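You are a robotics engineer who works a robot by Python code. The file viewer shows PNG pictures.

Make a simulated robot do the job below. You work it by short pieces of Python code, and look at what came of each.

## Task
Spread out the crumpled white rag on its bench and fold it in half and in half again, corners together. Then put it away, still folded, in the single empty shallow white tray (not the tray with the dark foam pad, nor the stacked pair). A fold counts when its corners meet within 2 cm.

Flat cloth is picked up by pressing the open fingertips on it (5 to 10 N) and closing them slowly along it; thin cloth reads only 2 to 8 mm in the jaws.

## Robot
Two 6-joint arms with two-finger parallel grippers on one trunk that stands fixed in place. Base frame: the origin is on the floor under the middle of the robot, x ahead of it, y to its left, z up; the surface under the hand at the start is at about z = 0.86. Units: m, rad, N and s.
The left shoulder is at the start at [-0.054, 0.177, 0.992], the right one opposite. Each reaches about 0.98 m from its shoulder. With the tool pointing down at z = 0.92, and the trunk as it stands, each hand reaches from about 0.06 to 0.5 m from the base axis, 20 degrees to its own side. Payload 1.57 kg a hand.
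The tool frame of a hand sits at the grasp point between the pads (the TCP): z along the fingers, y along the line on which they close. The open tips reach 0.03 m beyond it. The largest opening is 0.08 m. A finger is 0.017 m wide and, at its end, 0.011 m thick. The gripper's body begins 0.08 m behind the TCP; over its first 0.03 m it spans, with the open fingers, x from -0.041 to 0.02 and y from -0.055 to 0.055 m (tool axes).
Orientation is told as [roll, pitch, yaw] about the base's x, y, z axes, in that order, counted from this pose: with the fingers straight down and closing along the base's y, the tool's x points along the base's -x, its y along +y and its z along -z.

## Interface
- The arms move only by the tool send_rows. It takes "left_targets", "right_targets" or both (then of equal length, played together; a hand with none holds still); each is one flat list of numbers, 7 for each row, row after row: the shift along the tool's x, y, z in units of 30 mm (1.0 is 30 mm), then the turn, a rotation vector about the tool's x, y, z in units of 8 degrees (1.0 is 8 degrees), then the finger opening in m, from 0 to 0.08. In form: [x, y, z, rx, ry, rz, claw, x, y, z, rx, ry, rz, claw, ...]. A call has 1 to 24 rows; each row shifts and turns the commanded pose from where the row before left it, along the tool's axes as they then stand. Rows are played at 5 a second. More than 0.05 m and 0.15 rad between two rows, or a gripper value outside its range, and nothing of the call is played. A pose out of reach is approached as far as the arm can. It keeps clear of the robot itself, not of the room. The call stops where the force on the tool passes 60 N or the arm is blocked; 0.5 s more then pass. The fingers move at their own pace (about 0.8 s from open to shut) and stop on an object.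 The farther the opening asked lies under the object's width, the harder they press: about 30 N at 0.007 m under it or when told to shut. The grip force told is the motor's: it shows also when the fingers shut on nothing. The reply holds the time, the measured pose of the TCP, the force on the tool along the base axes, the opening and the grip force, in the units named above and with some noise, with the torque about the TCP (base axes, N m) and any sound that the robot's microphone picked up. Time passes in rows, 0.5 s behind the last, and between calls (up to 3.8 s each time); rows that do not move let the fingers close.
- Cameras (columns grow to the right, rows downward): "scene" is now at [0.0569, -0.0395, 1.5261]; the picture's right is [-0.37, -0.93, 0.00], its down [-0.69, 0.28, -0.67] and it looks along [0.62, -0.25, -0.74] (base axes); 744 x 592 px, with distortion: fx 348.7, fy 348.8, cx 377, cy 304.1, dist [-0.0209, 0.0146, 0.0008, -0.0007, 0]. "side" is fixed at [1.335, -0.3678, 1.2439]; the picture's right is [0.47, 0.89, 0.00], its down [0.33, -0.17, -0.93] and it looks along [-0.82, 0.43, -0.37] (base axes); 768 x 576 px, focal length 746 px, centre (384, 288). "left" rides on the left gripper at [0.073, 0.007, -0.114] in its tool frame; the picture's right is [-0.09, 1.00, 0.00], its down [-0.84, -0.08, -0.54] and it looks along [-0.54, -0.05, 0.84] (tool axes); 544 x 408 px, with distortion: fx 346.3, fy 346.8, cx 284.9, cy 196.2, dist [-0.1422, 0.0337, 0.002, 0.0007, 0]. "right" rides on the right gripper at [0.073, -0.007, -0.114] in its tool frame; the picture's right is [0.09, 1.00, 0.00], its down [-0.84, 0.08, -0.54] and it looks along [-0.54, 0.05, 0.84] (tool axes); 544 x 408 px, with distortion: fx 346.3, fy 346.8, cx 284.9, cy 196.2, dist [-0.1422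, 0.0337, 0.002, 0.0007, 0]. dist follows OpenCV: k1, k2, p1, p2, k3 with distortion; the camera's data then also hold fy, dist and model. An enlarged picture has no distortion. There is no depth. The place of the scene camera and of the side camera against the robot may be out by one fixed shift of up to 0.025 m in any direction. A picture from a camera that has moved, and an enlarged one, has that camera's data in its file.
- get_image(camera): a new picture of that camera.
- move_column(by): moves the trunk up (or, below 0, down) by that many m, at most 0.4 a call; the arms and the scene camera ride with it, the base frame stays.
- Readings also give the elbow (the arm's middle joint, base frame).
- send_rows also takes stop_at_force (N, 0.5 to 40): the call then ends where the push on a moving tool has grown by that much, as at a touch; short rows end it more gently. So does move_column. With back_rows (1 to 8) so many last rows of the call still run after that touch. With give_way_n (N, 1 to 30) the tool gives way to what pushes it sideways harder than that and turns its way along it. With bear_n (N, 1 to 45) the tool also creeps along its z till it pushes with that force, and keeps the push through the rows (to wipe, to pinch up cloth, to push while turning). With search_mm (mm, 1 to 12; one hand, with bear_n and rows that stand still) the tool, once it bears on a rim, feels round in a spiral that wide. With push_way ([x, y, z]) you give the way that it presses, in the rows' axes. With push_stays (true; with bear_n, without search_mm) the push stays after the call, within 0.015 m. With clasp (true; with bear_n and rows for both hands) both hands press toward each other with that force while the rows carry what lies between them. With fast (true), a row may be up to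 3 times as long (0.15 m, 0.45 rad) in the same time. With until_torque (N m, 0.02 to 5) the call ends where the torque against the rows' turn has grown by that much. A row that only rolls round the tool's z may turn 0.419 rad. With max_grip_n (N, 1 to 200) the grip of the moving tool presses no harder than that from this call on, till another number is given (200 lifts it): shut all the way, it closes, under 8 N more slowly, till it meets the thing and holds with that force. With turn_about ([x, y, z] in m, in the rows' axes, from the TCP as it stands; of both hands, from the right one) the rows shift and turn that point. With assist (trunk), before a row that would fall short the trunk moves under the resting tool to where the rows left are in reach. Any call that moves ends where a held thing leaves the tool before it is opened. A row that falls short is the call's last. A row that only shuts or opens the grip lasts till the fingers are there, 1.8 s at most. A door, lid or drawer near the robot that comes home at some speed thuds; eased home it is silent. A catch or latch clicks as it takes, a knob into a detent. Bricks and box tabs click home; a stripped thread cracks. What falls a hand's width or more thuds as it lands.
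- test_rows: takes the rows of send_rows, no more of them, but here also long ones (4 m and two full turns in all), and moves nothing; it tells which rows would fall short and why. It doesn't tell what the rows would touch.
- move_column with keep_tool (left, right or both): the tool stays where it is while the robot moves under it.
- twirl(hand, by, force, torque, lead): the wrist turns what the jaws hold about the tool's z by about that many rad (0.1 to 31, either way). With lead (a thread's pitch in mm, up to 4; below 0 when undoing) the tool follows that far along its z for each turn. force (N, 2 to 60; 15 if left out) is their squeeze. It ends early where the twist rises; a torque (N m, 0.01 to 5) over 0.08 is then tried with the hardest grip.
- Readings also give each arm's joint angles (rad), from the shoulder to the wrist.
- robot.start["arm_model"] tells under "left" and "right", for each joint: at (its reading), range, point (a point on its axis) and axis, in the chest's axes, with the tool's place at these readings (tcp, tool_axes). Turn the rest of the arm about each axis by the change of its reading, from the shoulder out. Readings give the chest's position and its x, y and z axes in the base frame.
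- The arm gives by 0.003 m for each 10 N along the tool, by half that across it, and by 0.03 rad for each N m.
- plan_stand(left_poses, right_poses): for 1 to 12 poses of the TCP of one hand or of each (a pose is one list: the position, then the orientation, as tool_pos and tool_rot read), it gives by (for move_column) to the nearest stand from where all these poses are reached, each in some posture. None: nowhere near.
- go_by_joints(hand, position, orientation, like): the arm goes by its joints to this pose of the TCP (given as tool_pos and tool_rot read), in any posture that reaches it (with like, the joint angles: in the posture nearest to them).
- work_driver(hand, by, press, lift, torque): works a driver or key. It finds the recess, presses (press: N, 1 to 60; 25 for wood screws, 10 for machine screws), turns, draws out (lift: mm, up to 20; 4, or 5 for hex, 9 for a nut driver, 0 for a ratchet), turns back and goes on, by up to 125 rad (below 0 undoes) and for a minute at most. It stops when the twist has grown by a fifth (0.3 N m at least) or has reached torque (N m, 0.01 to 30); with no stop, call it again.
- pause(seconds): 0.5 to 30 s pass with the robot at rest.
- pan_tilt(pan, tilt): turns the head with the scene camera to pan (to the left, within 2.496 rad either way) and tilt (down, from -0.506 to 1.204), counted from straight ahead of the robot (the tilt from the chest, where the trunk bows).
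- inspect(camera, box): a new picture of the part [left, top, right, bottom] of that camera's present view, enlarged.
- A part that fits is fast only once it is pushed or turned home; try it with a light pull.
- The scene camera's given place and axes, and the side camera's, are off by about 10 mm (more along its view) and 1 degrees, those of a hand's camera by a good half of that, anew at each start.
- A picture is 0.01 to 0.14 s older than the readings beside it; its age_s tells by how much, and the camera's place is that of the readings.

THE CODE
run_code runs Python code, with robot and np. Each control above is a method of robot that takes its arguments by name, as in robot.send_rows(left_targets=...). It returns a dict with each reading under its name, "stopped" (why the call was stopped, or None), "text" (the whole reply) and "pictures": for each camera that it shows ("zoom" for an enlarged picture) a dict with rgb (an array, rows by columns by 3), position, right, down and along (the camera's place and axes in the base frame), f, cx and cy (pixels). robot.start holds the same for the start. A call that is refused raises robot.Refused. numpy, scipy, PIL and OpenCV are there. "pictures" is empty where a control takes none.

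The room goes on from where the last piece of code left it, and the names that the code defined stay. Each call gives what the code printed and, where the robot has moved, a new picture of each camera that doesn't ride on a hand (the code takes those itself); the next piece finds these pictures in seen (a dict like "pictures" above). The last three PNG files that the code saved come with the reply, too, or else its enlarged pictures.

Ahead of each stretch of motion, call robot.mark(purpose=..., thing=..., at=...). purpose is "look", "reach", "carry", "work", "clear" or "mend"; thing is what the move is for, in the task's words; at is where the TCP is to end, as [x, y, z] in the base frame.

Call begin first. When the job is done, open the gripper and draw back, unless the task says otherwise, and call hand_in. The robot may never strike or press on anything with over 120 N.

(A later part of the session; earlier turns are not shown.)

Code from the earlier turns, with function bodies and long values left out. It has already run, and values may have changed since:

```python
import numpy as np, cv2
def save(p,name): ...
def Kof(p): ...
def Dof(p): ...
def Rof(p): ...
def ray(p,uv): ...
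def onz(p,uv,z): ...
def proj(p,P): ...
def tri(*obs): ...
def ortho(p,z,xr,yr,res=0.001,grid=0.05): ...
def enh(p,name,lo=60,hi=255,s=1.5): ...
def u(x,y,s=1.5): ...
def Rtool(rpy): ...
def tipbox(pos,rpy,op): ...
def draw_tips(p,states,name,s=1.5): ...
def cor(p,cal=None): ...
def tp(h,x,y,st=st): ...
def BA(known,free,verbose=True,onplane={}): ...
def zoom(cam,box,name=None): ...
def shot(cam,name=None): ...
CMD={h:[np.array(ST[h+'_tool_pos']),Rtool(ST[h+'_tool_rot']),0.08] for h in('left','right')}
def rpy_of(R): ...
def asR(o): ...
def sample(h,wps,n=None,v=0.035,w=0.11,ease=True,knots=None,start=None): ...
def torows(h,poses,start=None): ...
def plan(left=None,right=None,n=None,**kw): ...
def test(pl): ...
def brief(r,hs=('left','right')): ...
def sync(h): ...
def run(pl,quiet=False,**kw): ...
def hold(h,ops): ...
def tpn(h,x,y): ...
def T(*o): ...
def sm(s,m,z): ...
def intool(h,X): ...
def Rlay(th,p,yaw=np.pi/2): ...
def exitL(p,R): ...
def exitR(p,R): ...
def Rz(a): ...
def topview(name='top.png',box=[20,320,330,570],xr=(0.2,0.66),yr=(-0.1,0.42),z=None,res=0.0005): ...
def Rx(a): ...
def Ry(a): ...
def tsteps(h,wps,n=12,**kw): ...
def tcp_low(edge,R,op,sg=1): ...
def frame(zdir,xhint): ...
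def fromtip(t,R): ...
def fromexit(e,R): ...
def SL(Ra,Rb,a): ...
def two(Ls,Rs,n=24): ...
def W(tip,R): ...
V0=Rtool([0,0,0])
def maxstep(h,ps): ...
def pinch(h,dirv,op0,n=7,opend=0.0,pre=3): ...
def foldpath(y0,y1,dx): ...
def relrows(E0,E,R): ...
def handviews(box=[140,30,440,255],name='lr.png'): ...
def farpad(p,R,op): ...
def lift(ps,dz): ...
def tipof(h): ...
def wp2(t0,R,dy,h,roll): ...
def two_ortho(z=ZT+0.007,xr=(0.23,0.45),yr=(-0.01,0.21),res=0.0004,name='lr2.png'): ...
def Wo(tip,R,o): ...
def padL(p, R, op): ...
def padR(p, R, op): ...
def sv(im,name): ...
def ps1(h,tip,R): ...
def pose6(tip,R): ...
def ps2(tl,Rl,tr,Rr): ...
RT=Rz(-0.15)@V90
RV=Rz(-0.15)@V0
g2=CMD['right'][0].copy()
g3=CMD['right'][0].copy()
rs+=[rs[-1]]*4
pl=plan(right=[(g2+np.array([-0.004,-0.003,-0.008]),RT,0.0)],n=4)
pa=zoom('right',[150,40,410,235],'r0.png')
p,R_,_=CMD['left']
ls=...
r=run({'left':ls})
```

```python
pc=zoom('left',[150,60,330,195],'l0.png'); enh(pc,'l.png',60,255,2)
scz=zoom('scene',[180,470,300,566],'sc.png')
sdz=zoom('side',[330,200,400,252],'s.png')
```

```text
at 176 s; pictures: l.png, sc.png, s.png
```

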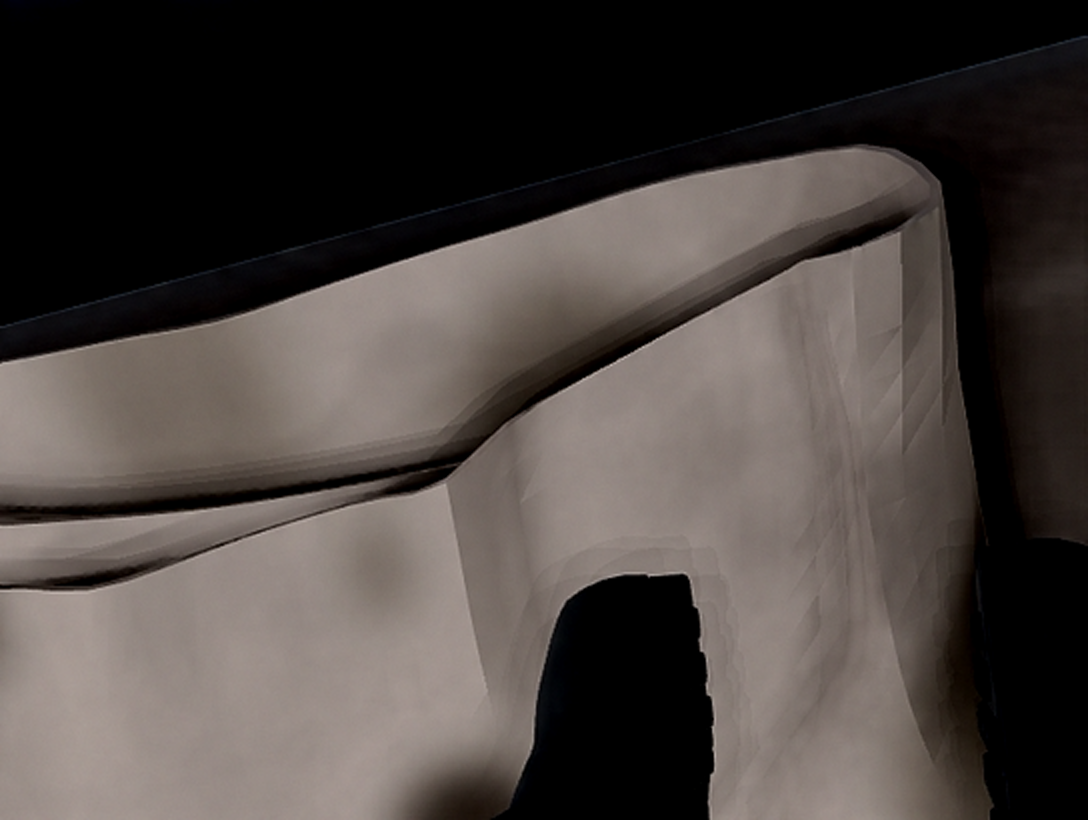

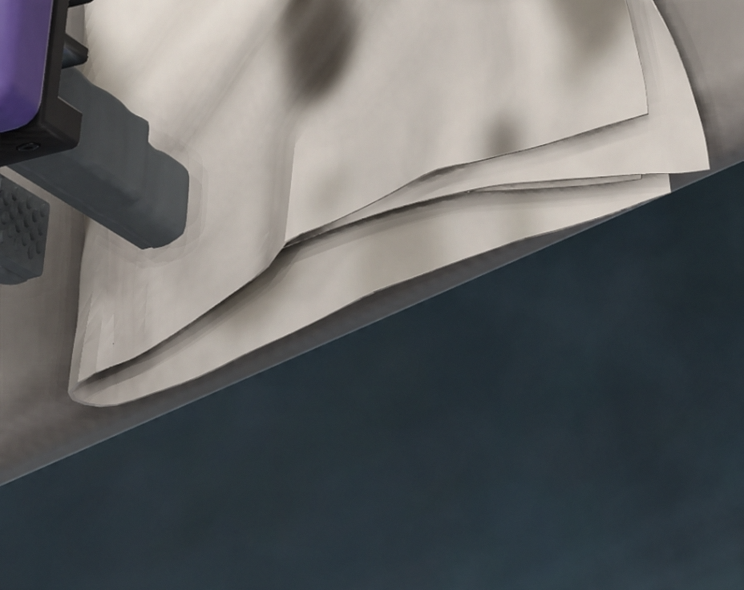

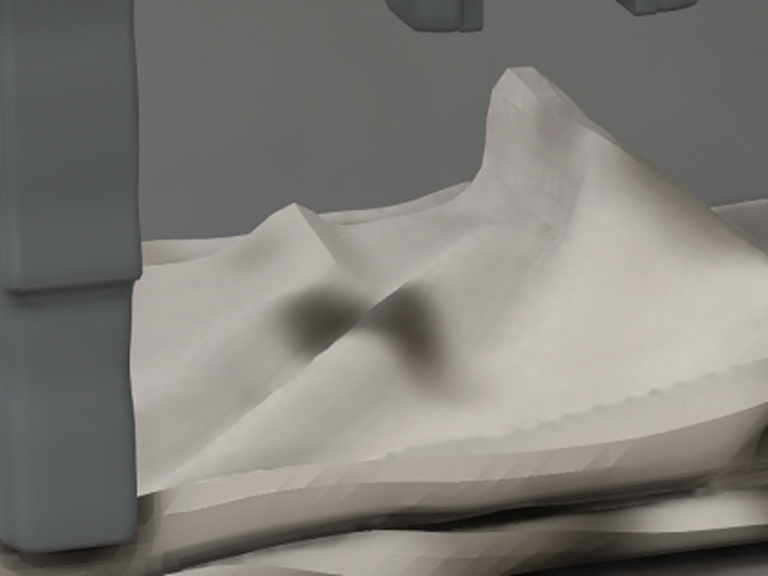

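```python
print('crest near',T((pc,(451,116)),(sdz,(522,68))))
print('foot near',T((pc,(402,131)),(sdz,(478,172))))
print('ruck',T((pc,(224,241)),(sdz,(296,204))))
cb=cor(pc); cs=cor(sdz)
for uv in [(451,200),(470,215),(465,380),(428,230),(405,300),(482,200),(490,280)]:
    print(uv,[np.round(onz(cb,uv,z),4) for z in (0.866,0.873,0.88)])
for X in [(0.30,0.165,0.866),(0.30,0.175,0.88),(0.30,0.18,0.873),(0.285,0.175,0.88),(0.32,0.172,0.875)]:
    print(X,np.round(proj(cs,X)),np.round(2*proj(cb,X)))
```

```text
crest near (array([0.257634  , 0.17607545, 0.88076606]), [array([-8.8, -2. ]), array([ 9.1, -0.7])])
foot near (array([0.26217725, 0.166086  , 0.86661197]), [array([-8.5, -1.8]), array([ 9.7, -0.3])])
ruck (array([0.27361107, 0.12855019, 0.86985393]), [array([-4.2, -0.7]), array([4.7, 0.8])])
(451, 200) [array([0.2783, 0.1731, 0.866 ]), array([0.2756, 0.1735, 0.873 ]), array([0.273, 0.174, 0.88 ])]
(470, 215) [array([0.2821, 0.1759, 0.866 ]), array([0.2793, 0.1763, 0.873 ]), array([0.2765, 0.1766, 0.88  ])]
(465, 380) [array([0.318 , 0.1667, 0.866 ]), array([0.3138, 0.1674, 0.873 ]), array([0.3097, 0.1681, 0.88  ])]
(428, 230) [array([0.2831, 0.1674, 0.866 ]), array([0.2802, 0.168 , 0.873 ]), array([0.2774, 0.1687, 0.88  ])]
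(405, 300) [array([0.2966, 0.1592, 0.866 ]), array([0.2932, 0.1601, 0.873 ]), array([0.2899, 0.1611, 0.88  ])]
(482, 200) [array([0.2797, 0.1788, 0.866 ]), array([0.277, 0.179, 0.873]), array([0.2743, 0.1793, 0.88  ])]
(490, 280) [array([0.2965, 0.1768, 0.866 ]), array([0.2932, 0.1771, 0.873 ]), array([0.2898, 0.1774, 0.88  ])]
(0.3, 0.165, 0.866) [595. 241.] [874. 617.]
(0.3, 0.175, 0.88) [654. 143.] [978. 660.]
(0.3, 0.18, 0.873) [683. 183.] [1024.  615.]
(0.285, 0.175, 0.88) [608. 118.] [943. 519.]
(0.32, 0.172, 0.875) [700. 212.] [988. 810.]
at 176 s; pictures: none, as the robot has not moved
```

```python
pl=plan(left=[Wo((0.298,0.1695,0.887),RV,0.028),Wo((0.2985,0.1695,0.8675),RV,0.028)],n=5)
r=run(pl)
print(tpn('left',0,1),tpn('left',0,-1))
pc=zoom('left',[170,40,400,212],'l0.png'); enh(pc,'l.png',20,240,2)
sdz=zoom('side',[350,195,430,255],'s.png')
```

```text
t 177.8 stopped None
  left [0.3008, 0.1691, 0.8967] [-0.001, 0.005, -0.155] F [-0.7, -0.4, 0.2] open 0.0277 grip 0.1
[0.30278526 0.18277748 0.86668654] [0.29850907 0.15540955 0.86671424]
at 178 s; pictures: scene, side, l0.png, l.png, s.png
```

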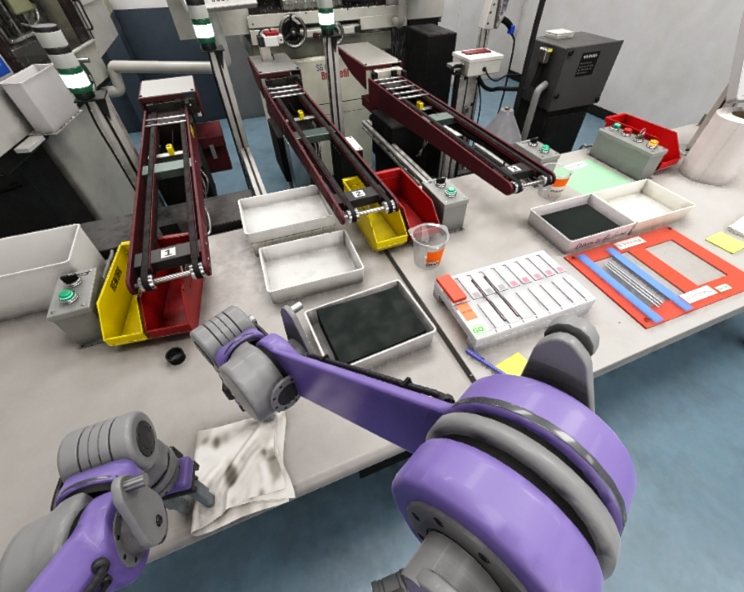

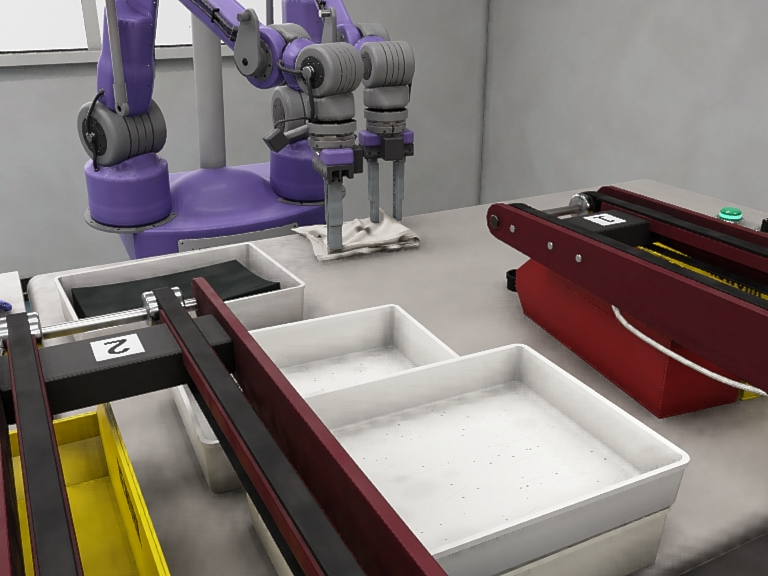

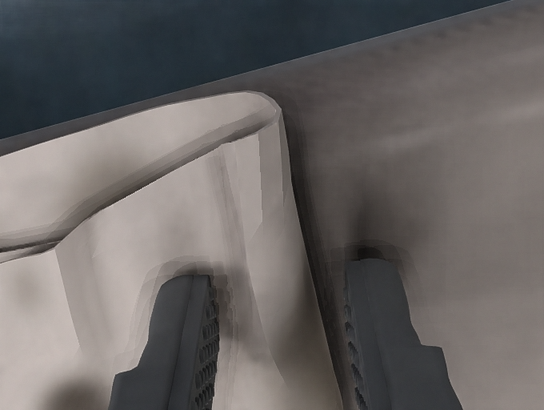

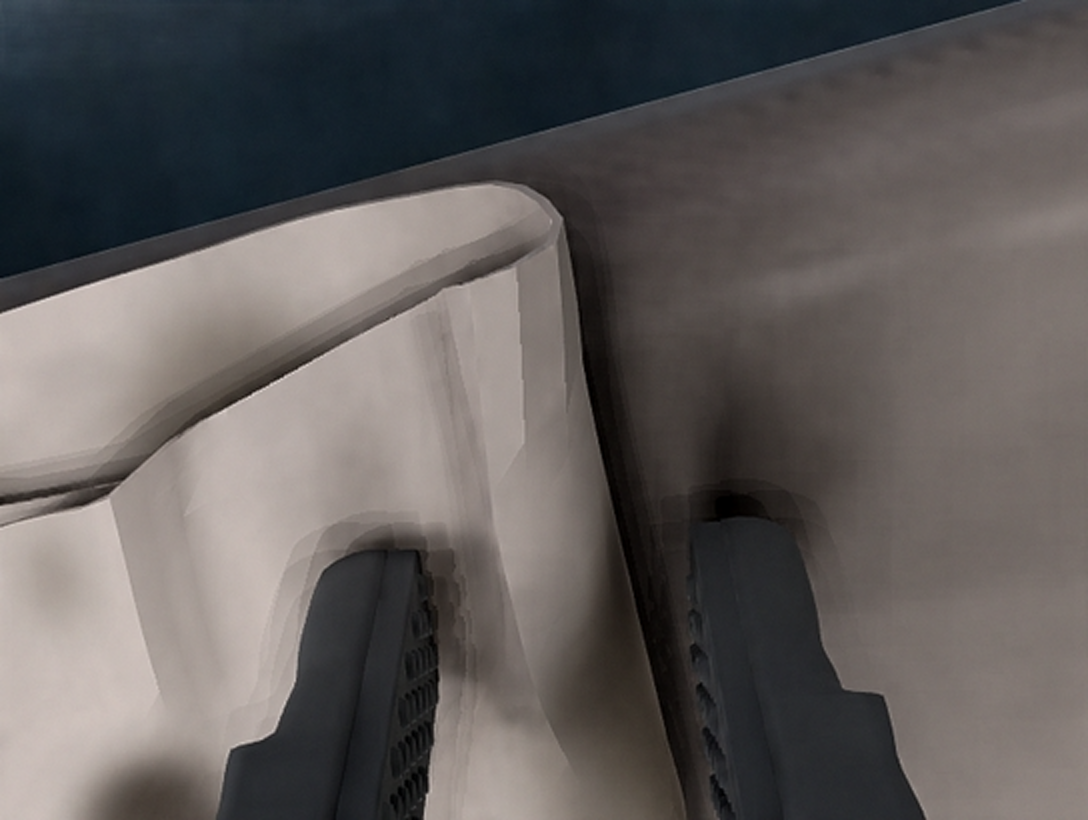

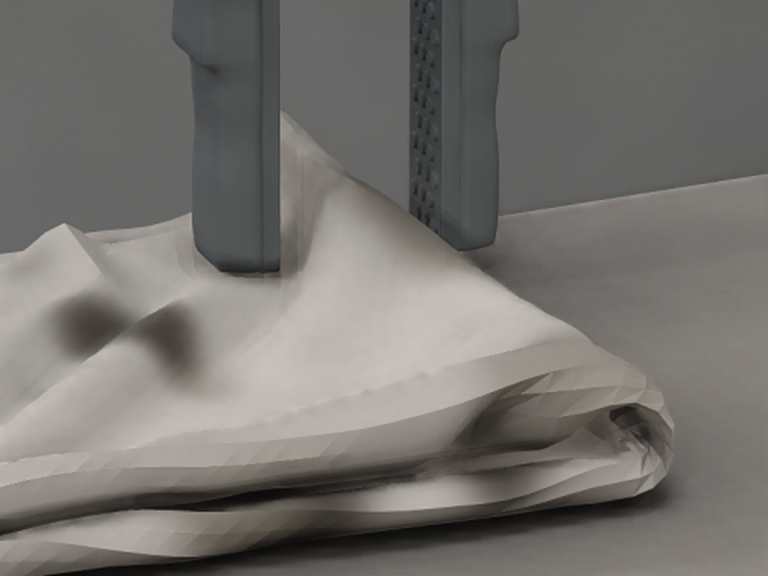

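```python
ops=[0.022,0.016,0.010,0.004,0.0,0.0]
pR_=CMD['right'][0].copy()
rs=[(pR_+np.array([0,s,0.002*s/0.005]),RT,0.0) for s in (0.001,0.002,0.003,0.004,0.005,0.005)]
r=run({'left':hold('left',ops),'right':rs})
pL_=CMD['left'][0].copy(); pR_=CMD['right'][0].copy()
if r['left_opening']>0.0025:
    pl=plan(left=[(pL_+np.array([0,0.007,0.0015]),RV,0.0)],right=[(pR_+np.array([0,0.007,0.0]),RT,0.0)],n=4)
    for h in pl: pl[h]+=[pl[h][-1]]*2
    r=run(pl); print(r.get('right_mean force'),r.get('left_mean force'))
pc=zoom('left',[170,40,400,212],'l0.png'); enh(pc,'l.png',20,240,2)
sd=zoom('side',[280,195,430,290],'s.png')
sb=topview('top.png',box=[160,390,330,550],xr=(0.22,0.46),yr=(-0.03,0.21),res=0.0003)
```

```text
t 179.1 stopped None
  left [0.3007, 0.1691, 0.8971] [-0.001, 0.003, -0.155] F [0.1, -0.4, 0.9] open 0.0046 grip 5.2
  right [0.4053, 0.0333, 0.9076] [-0.007, 0.0, 1.423] F [-0.1, 0.0, -0.1] open 0.0021 grip 30.0
t 180.5 stopped None
  left [0.3011, 0.174, 0.8986] [-0.001, 0.003, -0.155] F [0.4, -0.9, -0.2] open 0.0041 grip 5.0
  right [0.4044, 0.0417, 0.9077] [-0.007, 0.0, 1.423] F [-0.7, -1.0, -0.7] open 0.0021 grip 30.0
[0.08, 0.12, -0.05] [-0.01, -0.5, 0.55]
at 181 s; pictures: scene, side, l.png, s.png, top.png
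```

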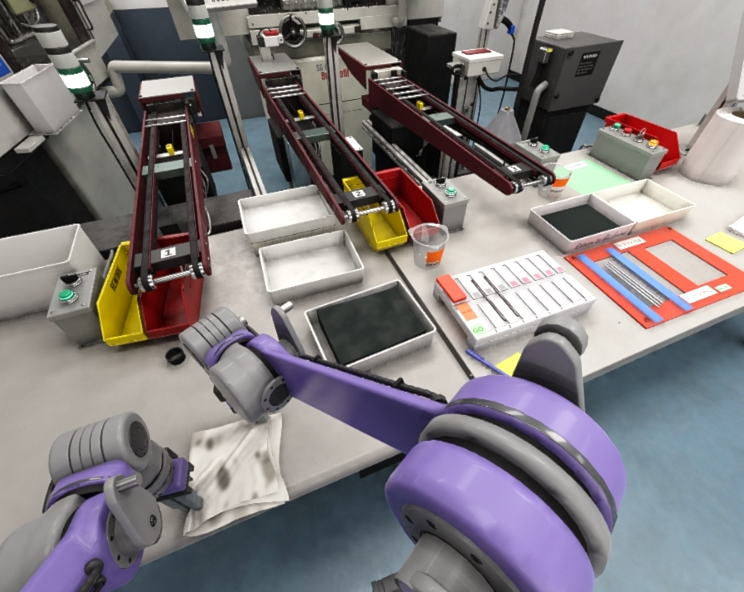

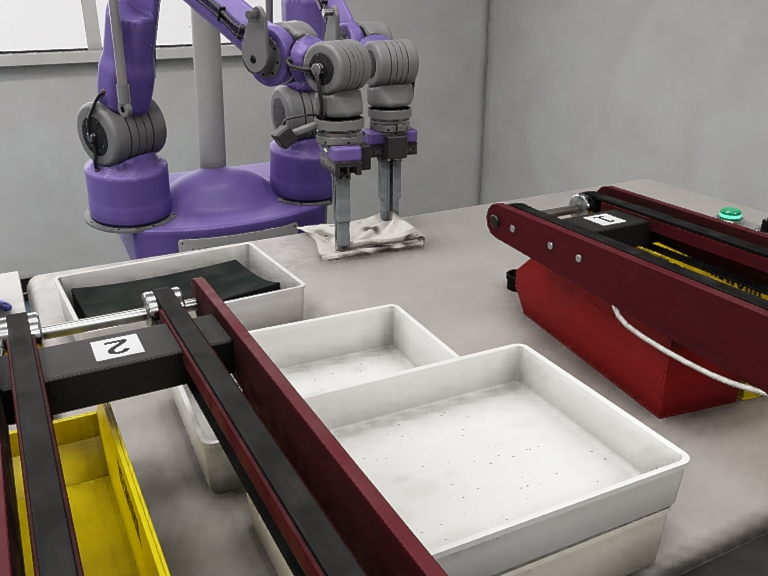

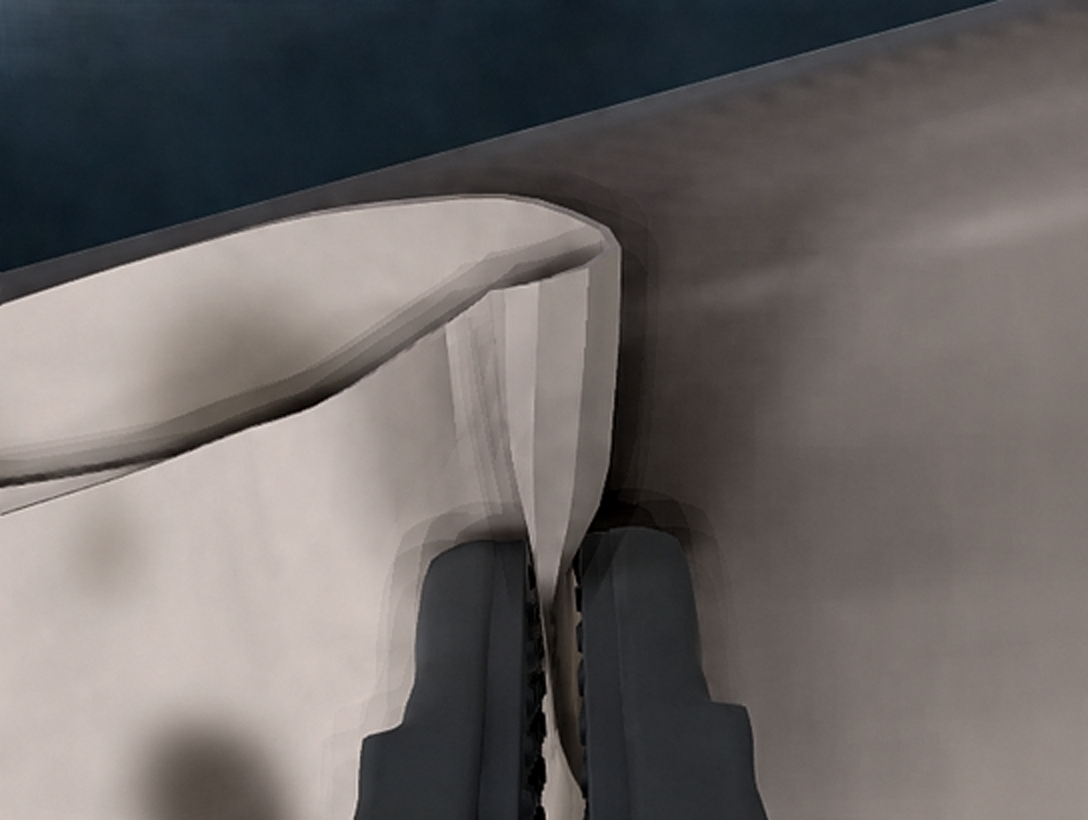

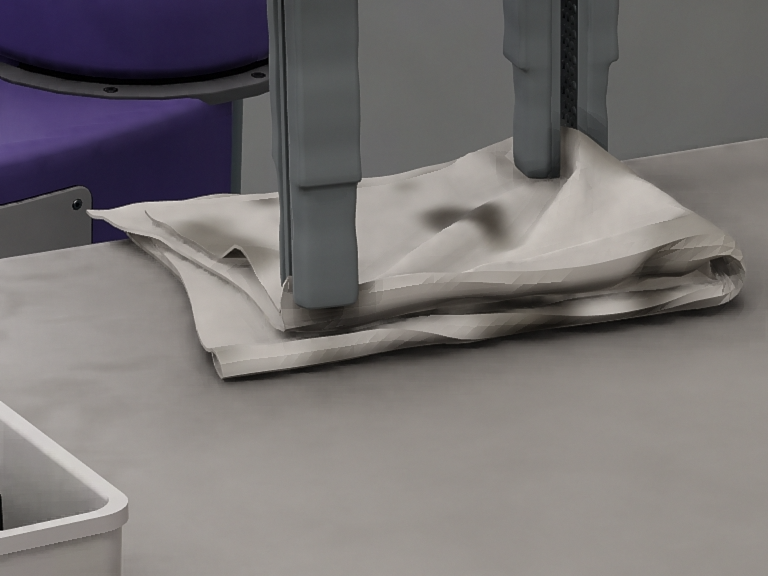

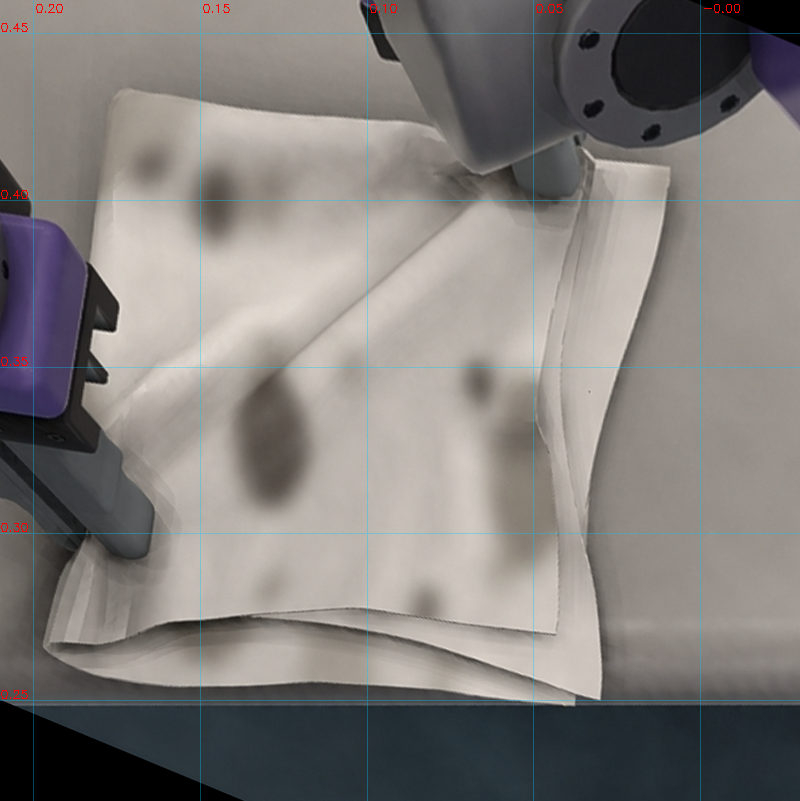

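```python
p,R_,_=CMD['right']
rs=[(p+np.array([-0.001,0,-0.001]),R_,0.007),(p+np.array([-0.004,0,-0.002]),R_,0.015),(p+np.array([-0.008,0,-0.001]),R_,0.022),(p+np.array([-0.012,0,0.004]),R_,0.024)]
rs+=sample('right',[Wo((0.382,0.036,0.893),RT,0.02),Wo((0.348,0.028,0.888),RT,0.005),Wo((0.340,0.0265,0.871),RT,0.003)],n=7,start=rs[-1])
print(test({'right':rs}))
robot.mark(purpose='mend',thing='lower half of the white rag (pin it)',at=[float(v) for v in rs[-1][0]])
r=run({'right':rs})
pa=zoom('right',[150,40,410,235],'r0.png'); enh(pa,'r.png',30,240,2)
sd=zoom('side',[280,195,430,290],'s.png')
sb=topview('top.png',box=[160,390,330,550],xr=(0.22,0.46),yr=(-0.03,0.21),res=0.0003)
```

```text
every row is in reach
t 183.3 stopped None
  right [0.3398, 0.0271, 0.8982] [-0.006, -0.002, 1.418] F [-1.1, 0.0, -0.7] open 0.0038 grip 0.1
at 183 s; pictures: scene, side, r.png, s.png, top.png
```

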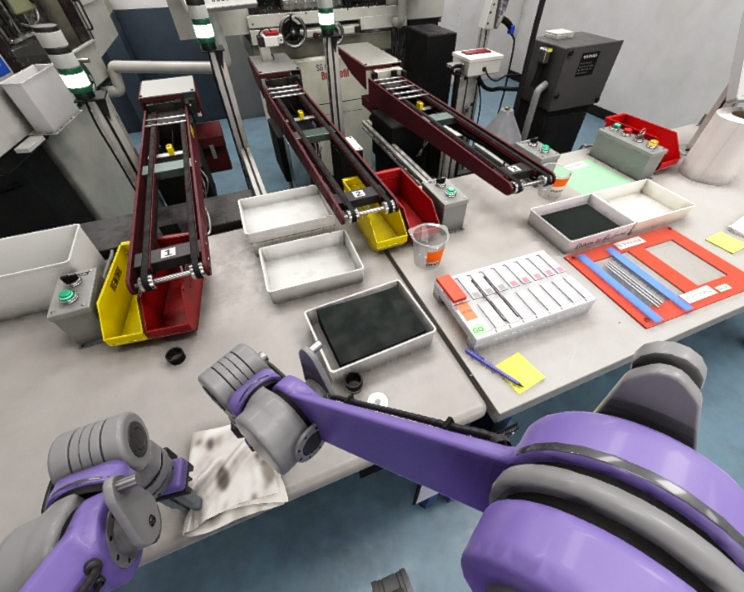

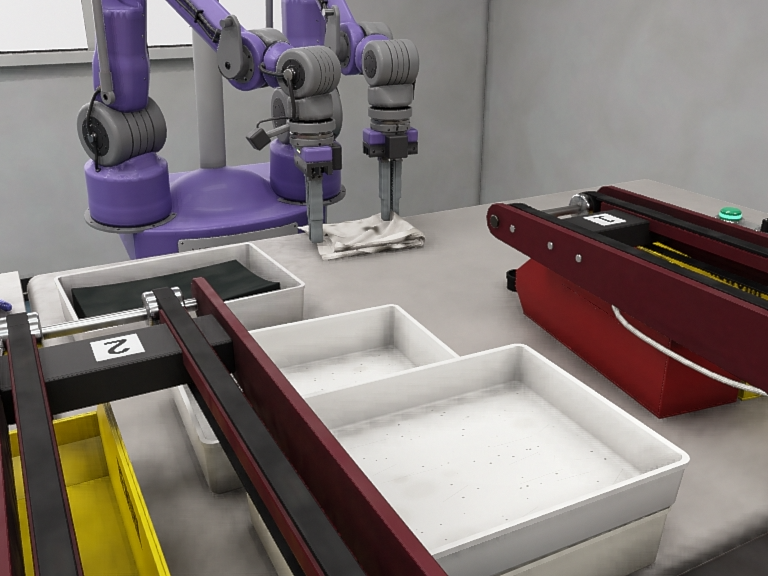

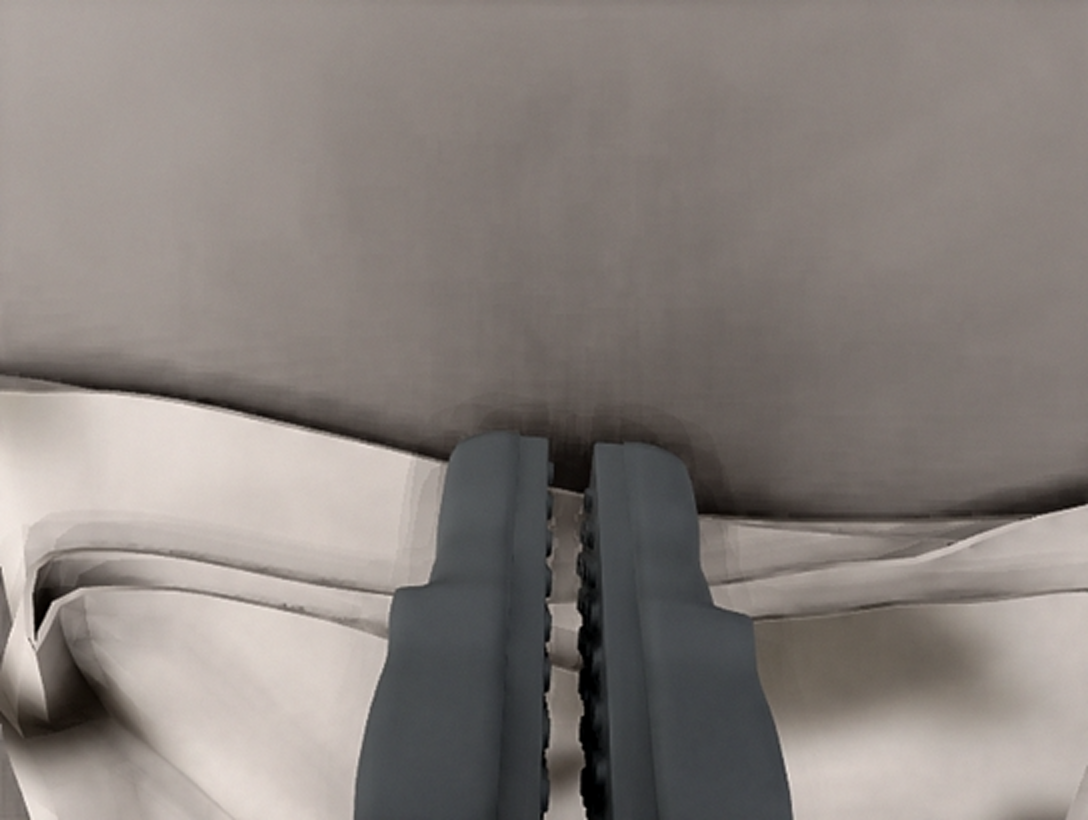

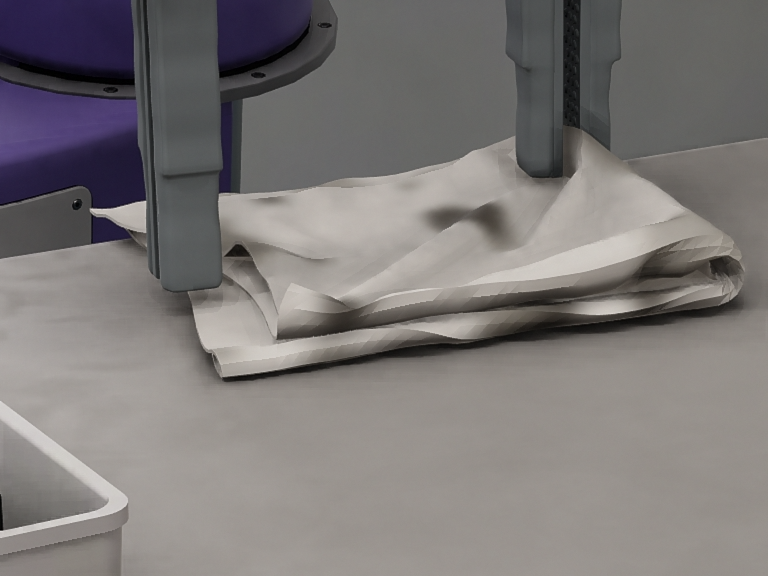

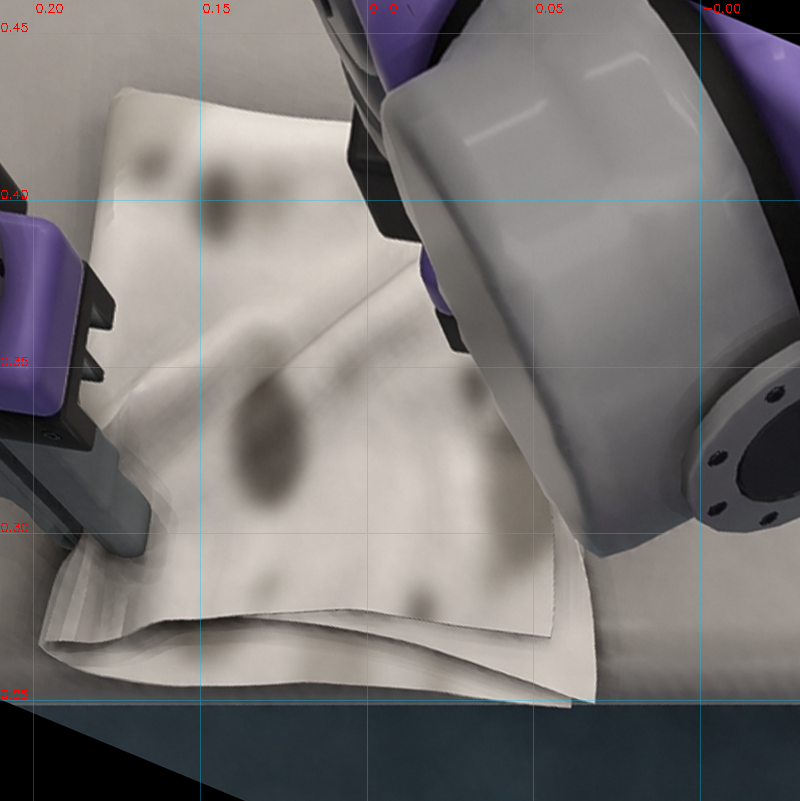

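```python
p0=CMD['right'][0].copy()
rs=[(p0+np.array([0,0.0015,-0.004]),RT,0.003),(p0+np.array([0,0.002,-0.0075]),RT,0.003)]
rs+=[rs[-1]]*3
r=run({'right':rs},bear_n=7,push_stays=True)
pL_=CMD['left'][0].copy()
robot.mark(purpose='mend',thing='top half of the white rag (draw it in)',at=[float(v) for v in pL_+np.array([0.001,0.008,0])])
ls=[(pL_+np.array([0.001,0.008,0])*s,RV,0.0) for s in (0,0.25,0.55,0.85,1,1,1,1)]
r=run({'left':ls},max_grip_n=200); print(r.get('right_mean force'),r.get('left_mean force'))
pc=zoom('left',[170,40,400,212],'l0.png'); enh(pc,'l.png',20,240,2)
pa=shot('right','r.png')
sb=topview('top.png',box=[160,390,330,550],xr=(0.22,0.46),yr=(-0.03,0.21),res=0.0003)
```

```text
t 185.3 stopped None
  right [0.3405, 0.0278, 0.8914] [-0.008, -0.004, 1.418] F [0.0, -1.2, 6.8] open 0.0016 grip 0.1
t 187.0 stopped None
  left [0.3008, 0.1831, 0.8996] [-0.001, 0.003, -0.155] F [0.0, -0.4, 0.6] open 0.0041 grip 5.2
[-0.36, -0.32, 6.29] [-0.01, -0.74, 0.29]
at 187 s; pictures: scene, side, l.png, r.png, top.png
```

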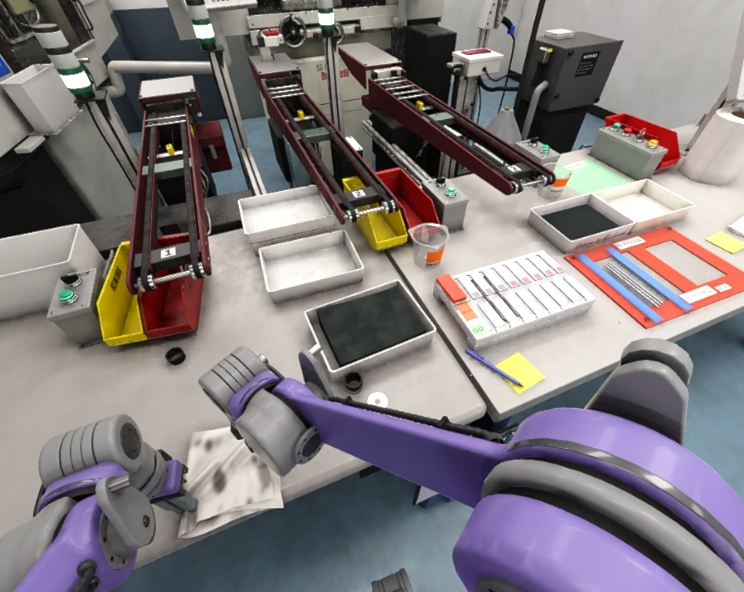

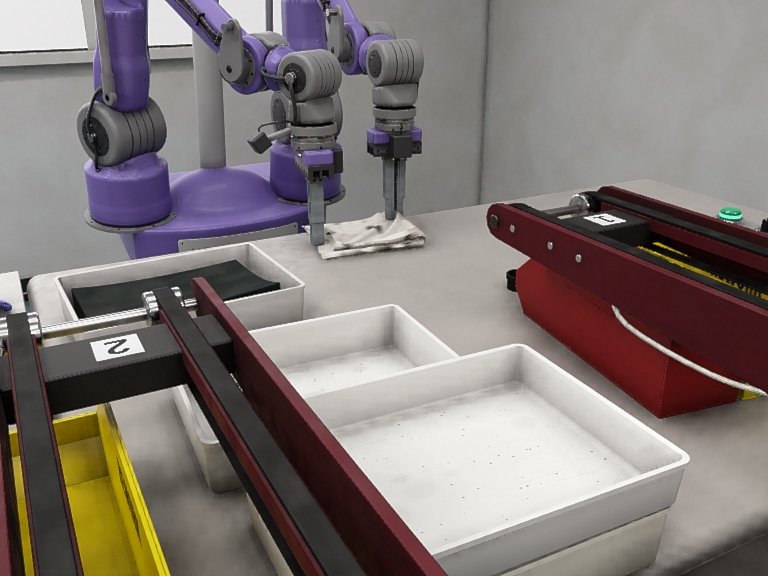

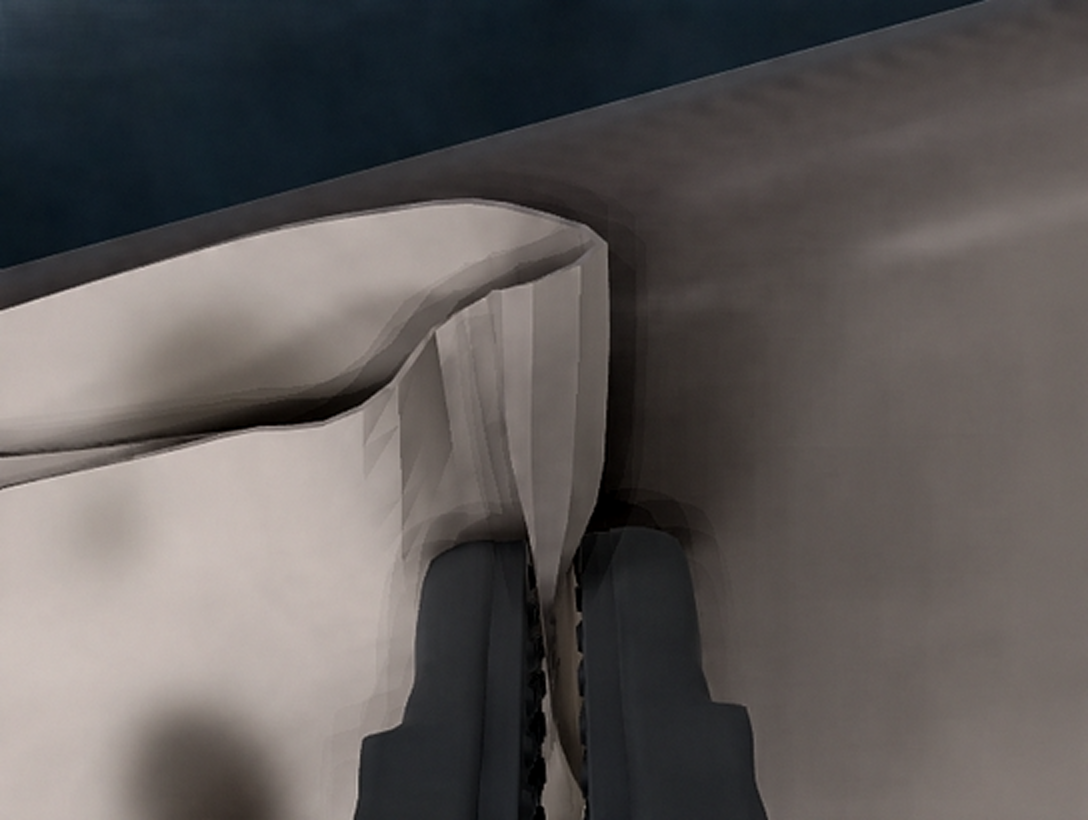

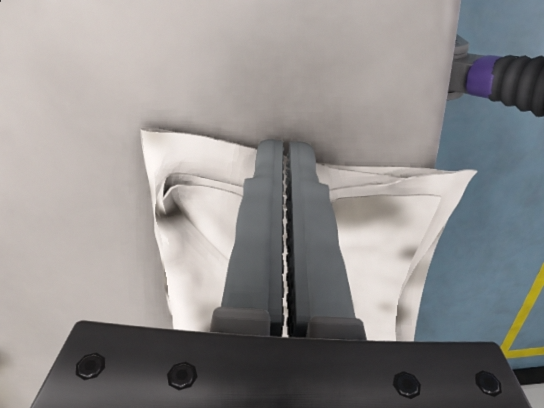

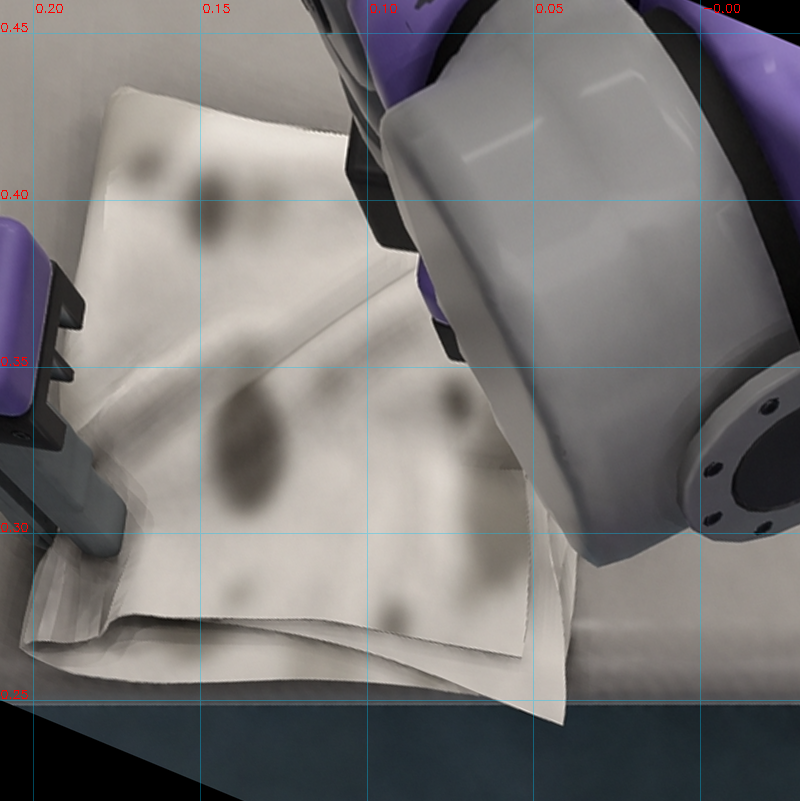

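```python
pa=zoom('right',[370,140,490,230],'r0.png'); enh(pa,'r.png',60,255,2)
sd=zoom('side',[285,205,345,250],'s.png')
pc=zoom('left',[0,100,200,250],'l0.png'); enh(pc,'l.png',60,255,2)
```

```text
at 187 s; pictures: s.png, l0.png, l.png
```

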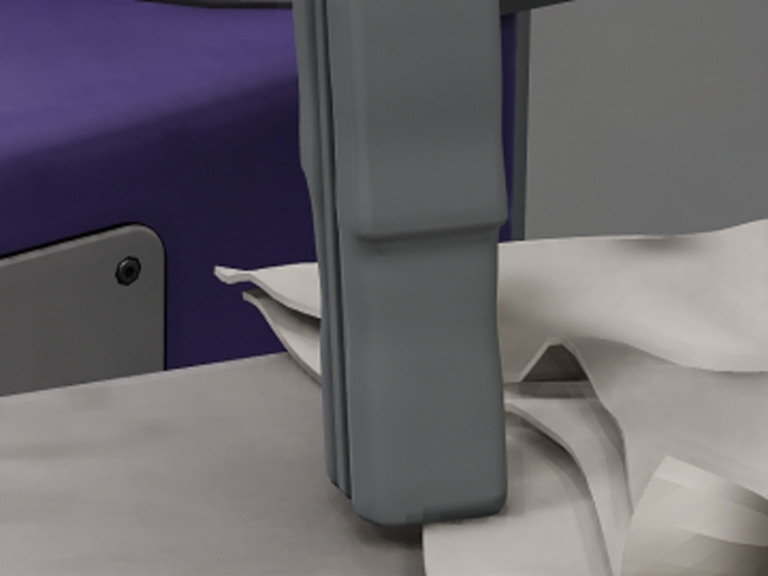

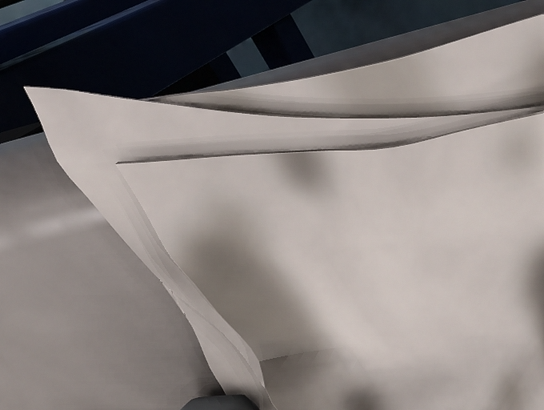

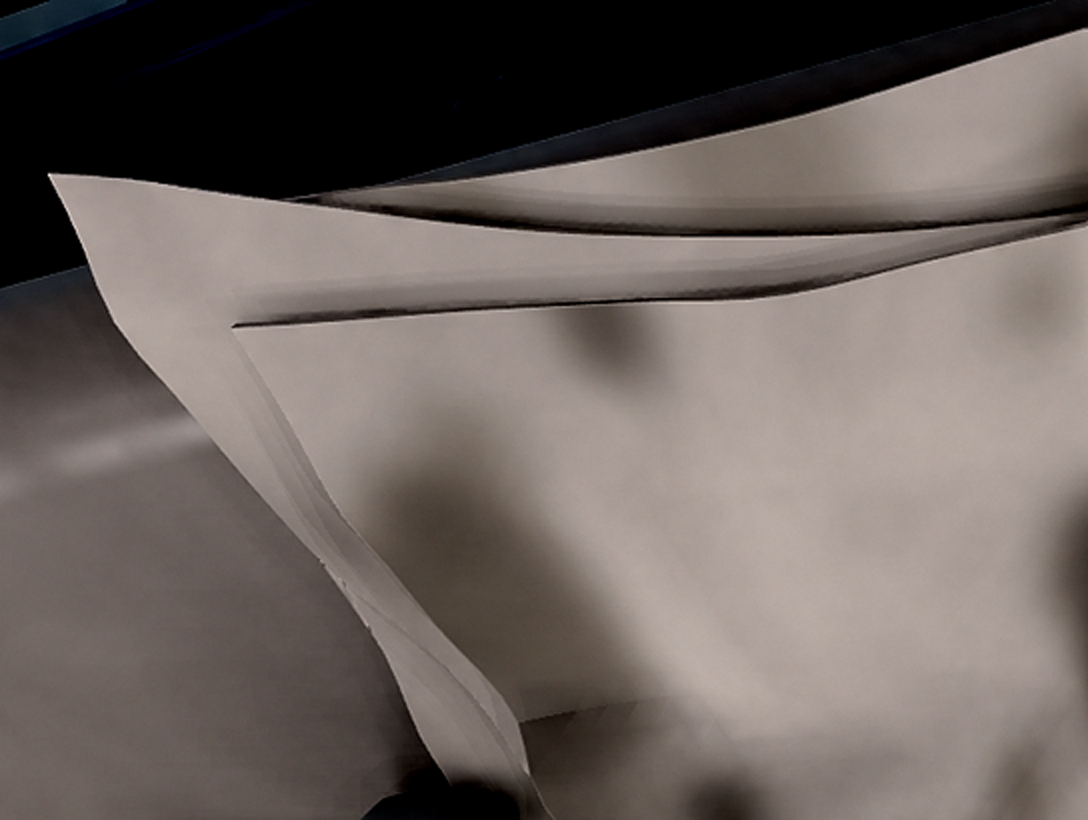

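```python
enh(pa,'r.png',60,255,2)
cs=cor(sd)
L3=T((pc,(24,87)),(sd,(215,270))); print('L3',L3)
for x in (0.245,0.248,0.251):
    d=ray(cs,(243,295)); P=np.array(cs['position']); t=(x-P[0])/d[0]; print('C',np.round(P+t*d,4))
d=ray(cs,(215,270)); t=(0.2425-P[0])/d[0]; print('L3 side',np.round(P+t*d,4))
```

```text
L3 (array([0.24289286, 0.04186814, 0.86063026]), [array([-3.1, -0.1]), array([2.2, 2.6])])
C [0.245  0.0443 0.8578]
C [0.248  0.0432 0.8588]
C [0.251  0.042  0.8598]
L3 side [0.2425 0.0416 0.8608]
at 187 s; pictures: r.png
```

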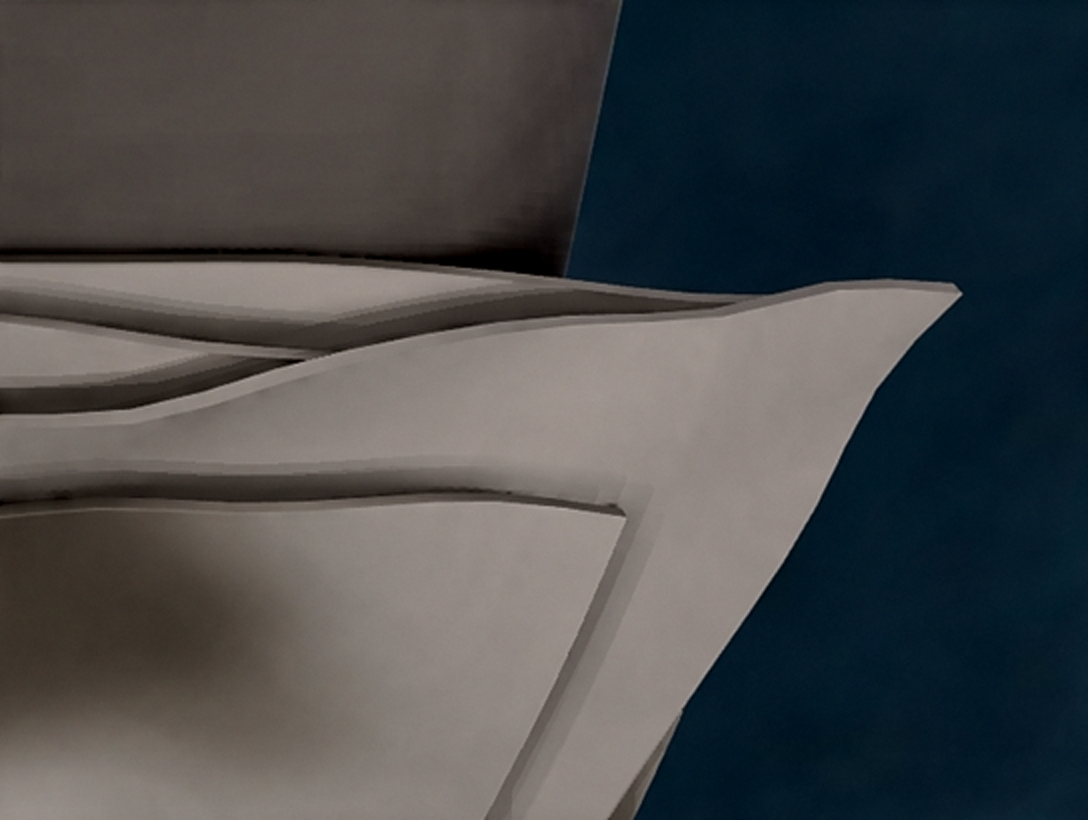

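```python
p,R_,_=CMD['left']
q=p+np.array([0,-0.004,-0.001])
ls=[(p+np.array([0,-0.002,0]),R_,0.0),(q,R_,0.0),(q+np.array([0,0.001,0]),R_,0.009),(q+np.array([0,0.003,0]),R_,0.018),(q+np.array([0,0.004,0.002]),R_,0.024),(q+np.array([0,0.004,0.010]),R_,0.026)]
RB=Rz(0.1)@Ry(-0.5)@V0
print(np.round(RB,2))
ls+=sample('left',[Wo((0.300,0.165,0.897),SL(RV,RB,0.25),0.02),Wo((0.296,0.11,0.895),SL(RV,RB,0.9),0.006),Wo((0.294,0.092,0.888),RB,0.003)],n=8,start=ls[-1])
print(maxstep('left',ls),test({'left':ls}))
```

```text
[[-0.87 -0.1   0.48]
 [-0.09  1.    0.05]
 [-0.48  0.   -0.88]]
(0.016, 0.088) every row is in reach
at 187 s; pictures: scene, side
```

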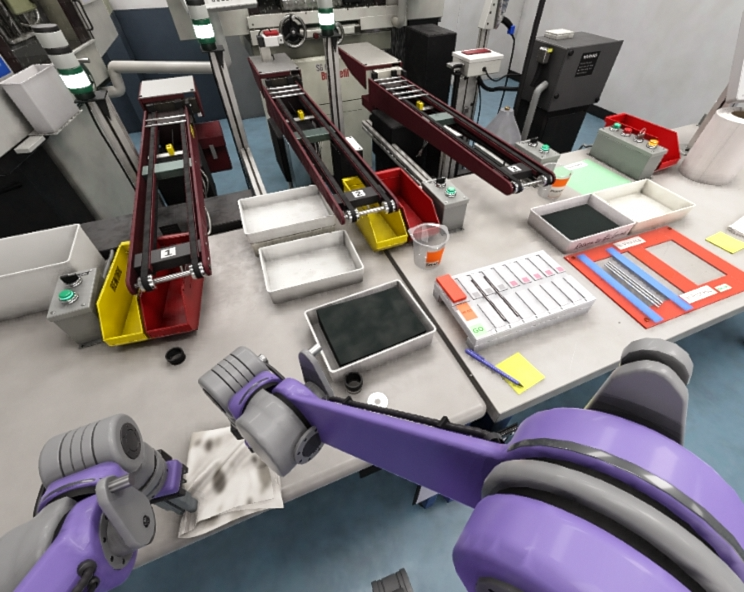

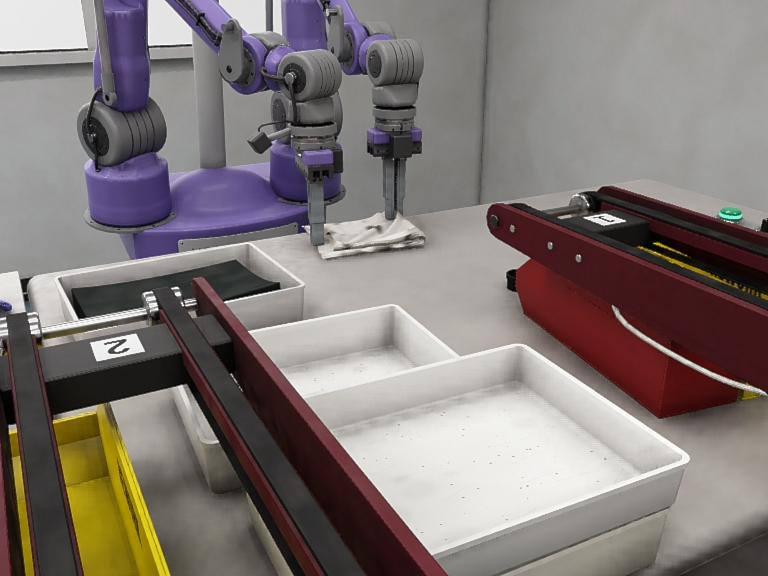

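```python
ls=ls[:6]+sample('left',[Wo((0.300,0.170,0.895),SL(RV,RB,0.3),0.02),Wo((0.298,0.135,0.895),SL(RV,RB,0.85),0.006)],n=6,start=ls[5])
print(maxstep('left',ls))
robot.mark(purpose='mend',thing='top corner of the white rag',at=[float(v) for v in ls[-1][0]])
r=run({'left':ls}); brief(r)
pc=shot('left','l.png')
pa=zoom('right',[120,100,500,300],'r0.png'); enh(pa,'r.png',60,255,2)
sd=zoom('side',[280,195,430,290],'s.png')
sb=topview('top.png',box=[160,390,330,550],xr=(0.22,0.46),yr=(-0.03,0.21),res=0.0003)
```

```text
(0.013, 0.108)
t 189.8 stopped None
  left [0.2864, 0.1341, 0.921] [0.007, -0.427, 0.055] F [-0.5, 0.2, -0.2] open 0.0062 grip 0.1
t 189.8 stopped None
  left [0.2864, 0.1341, 0.921] [0.007, -0.427, 0.055] F [-0.5, 0.2, -0.2] open 0.0062 grip 0.1
  right [0.3402, 0.0279, 0.8914] [-0.008, -0.004, 1.418] F [0.1, -0.5, 6.8] open 0.0016 grip 0.1
at 190 s; pictures: scene, side, r.png, s.png, top.png
```

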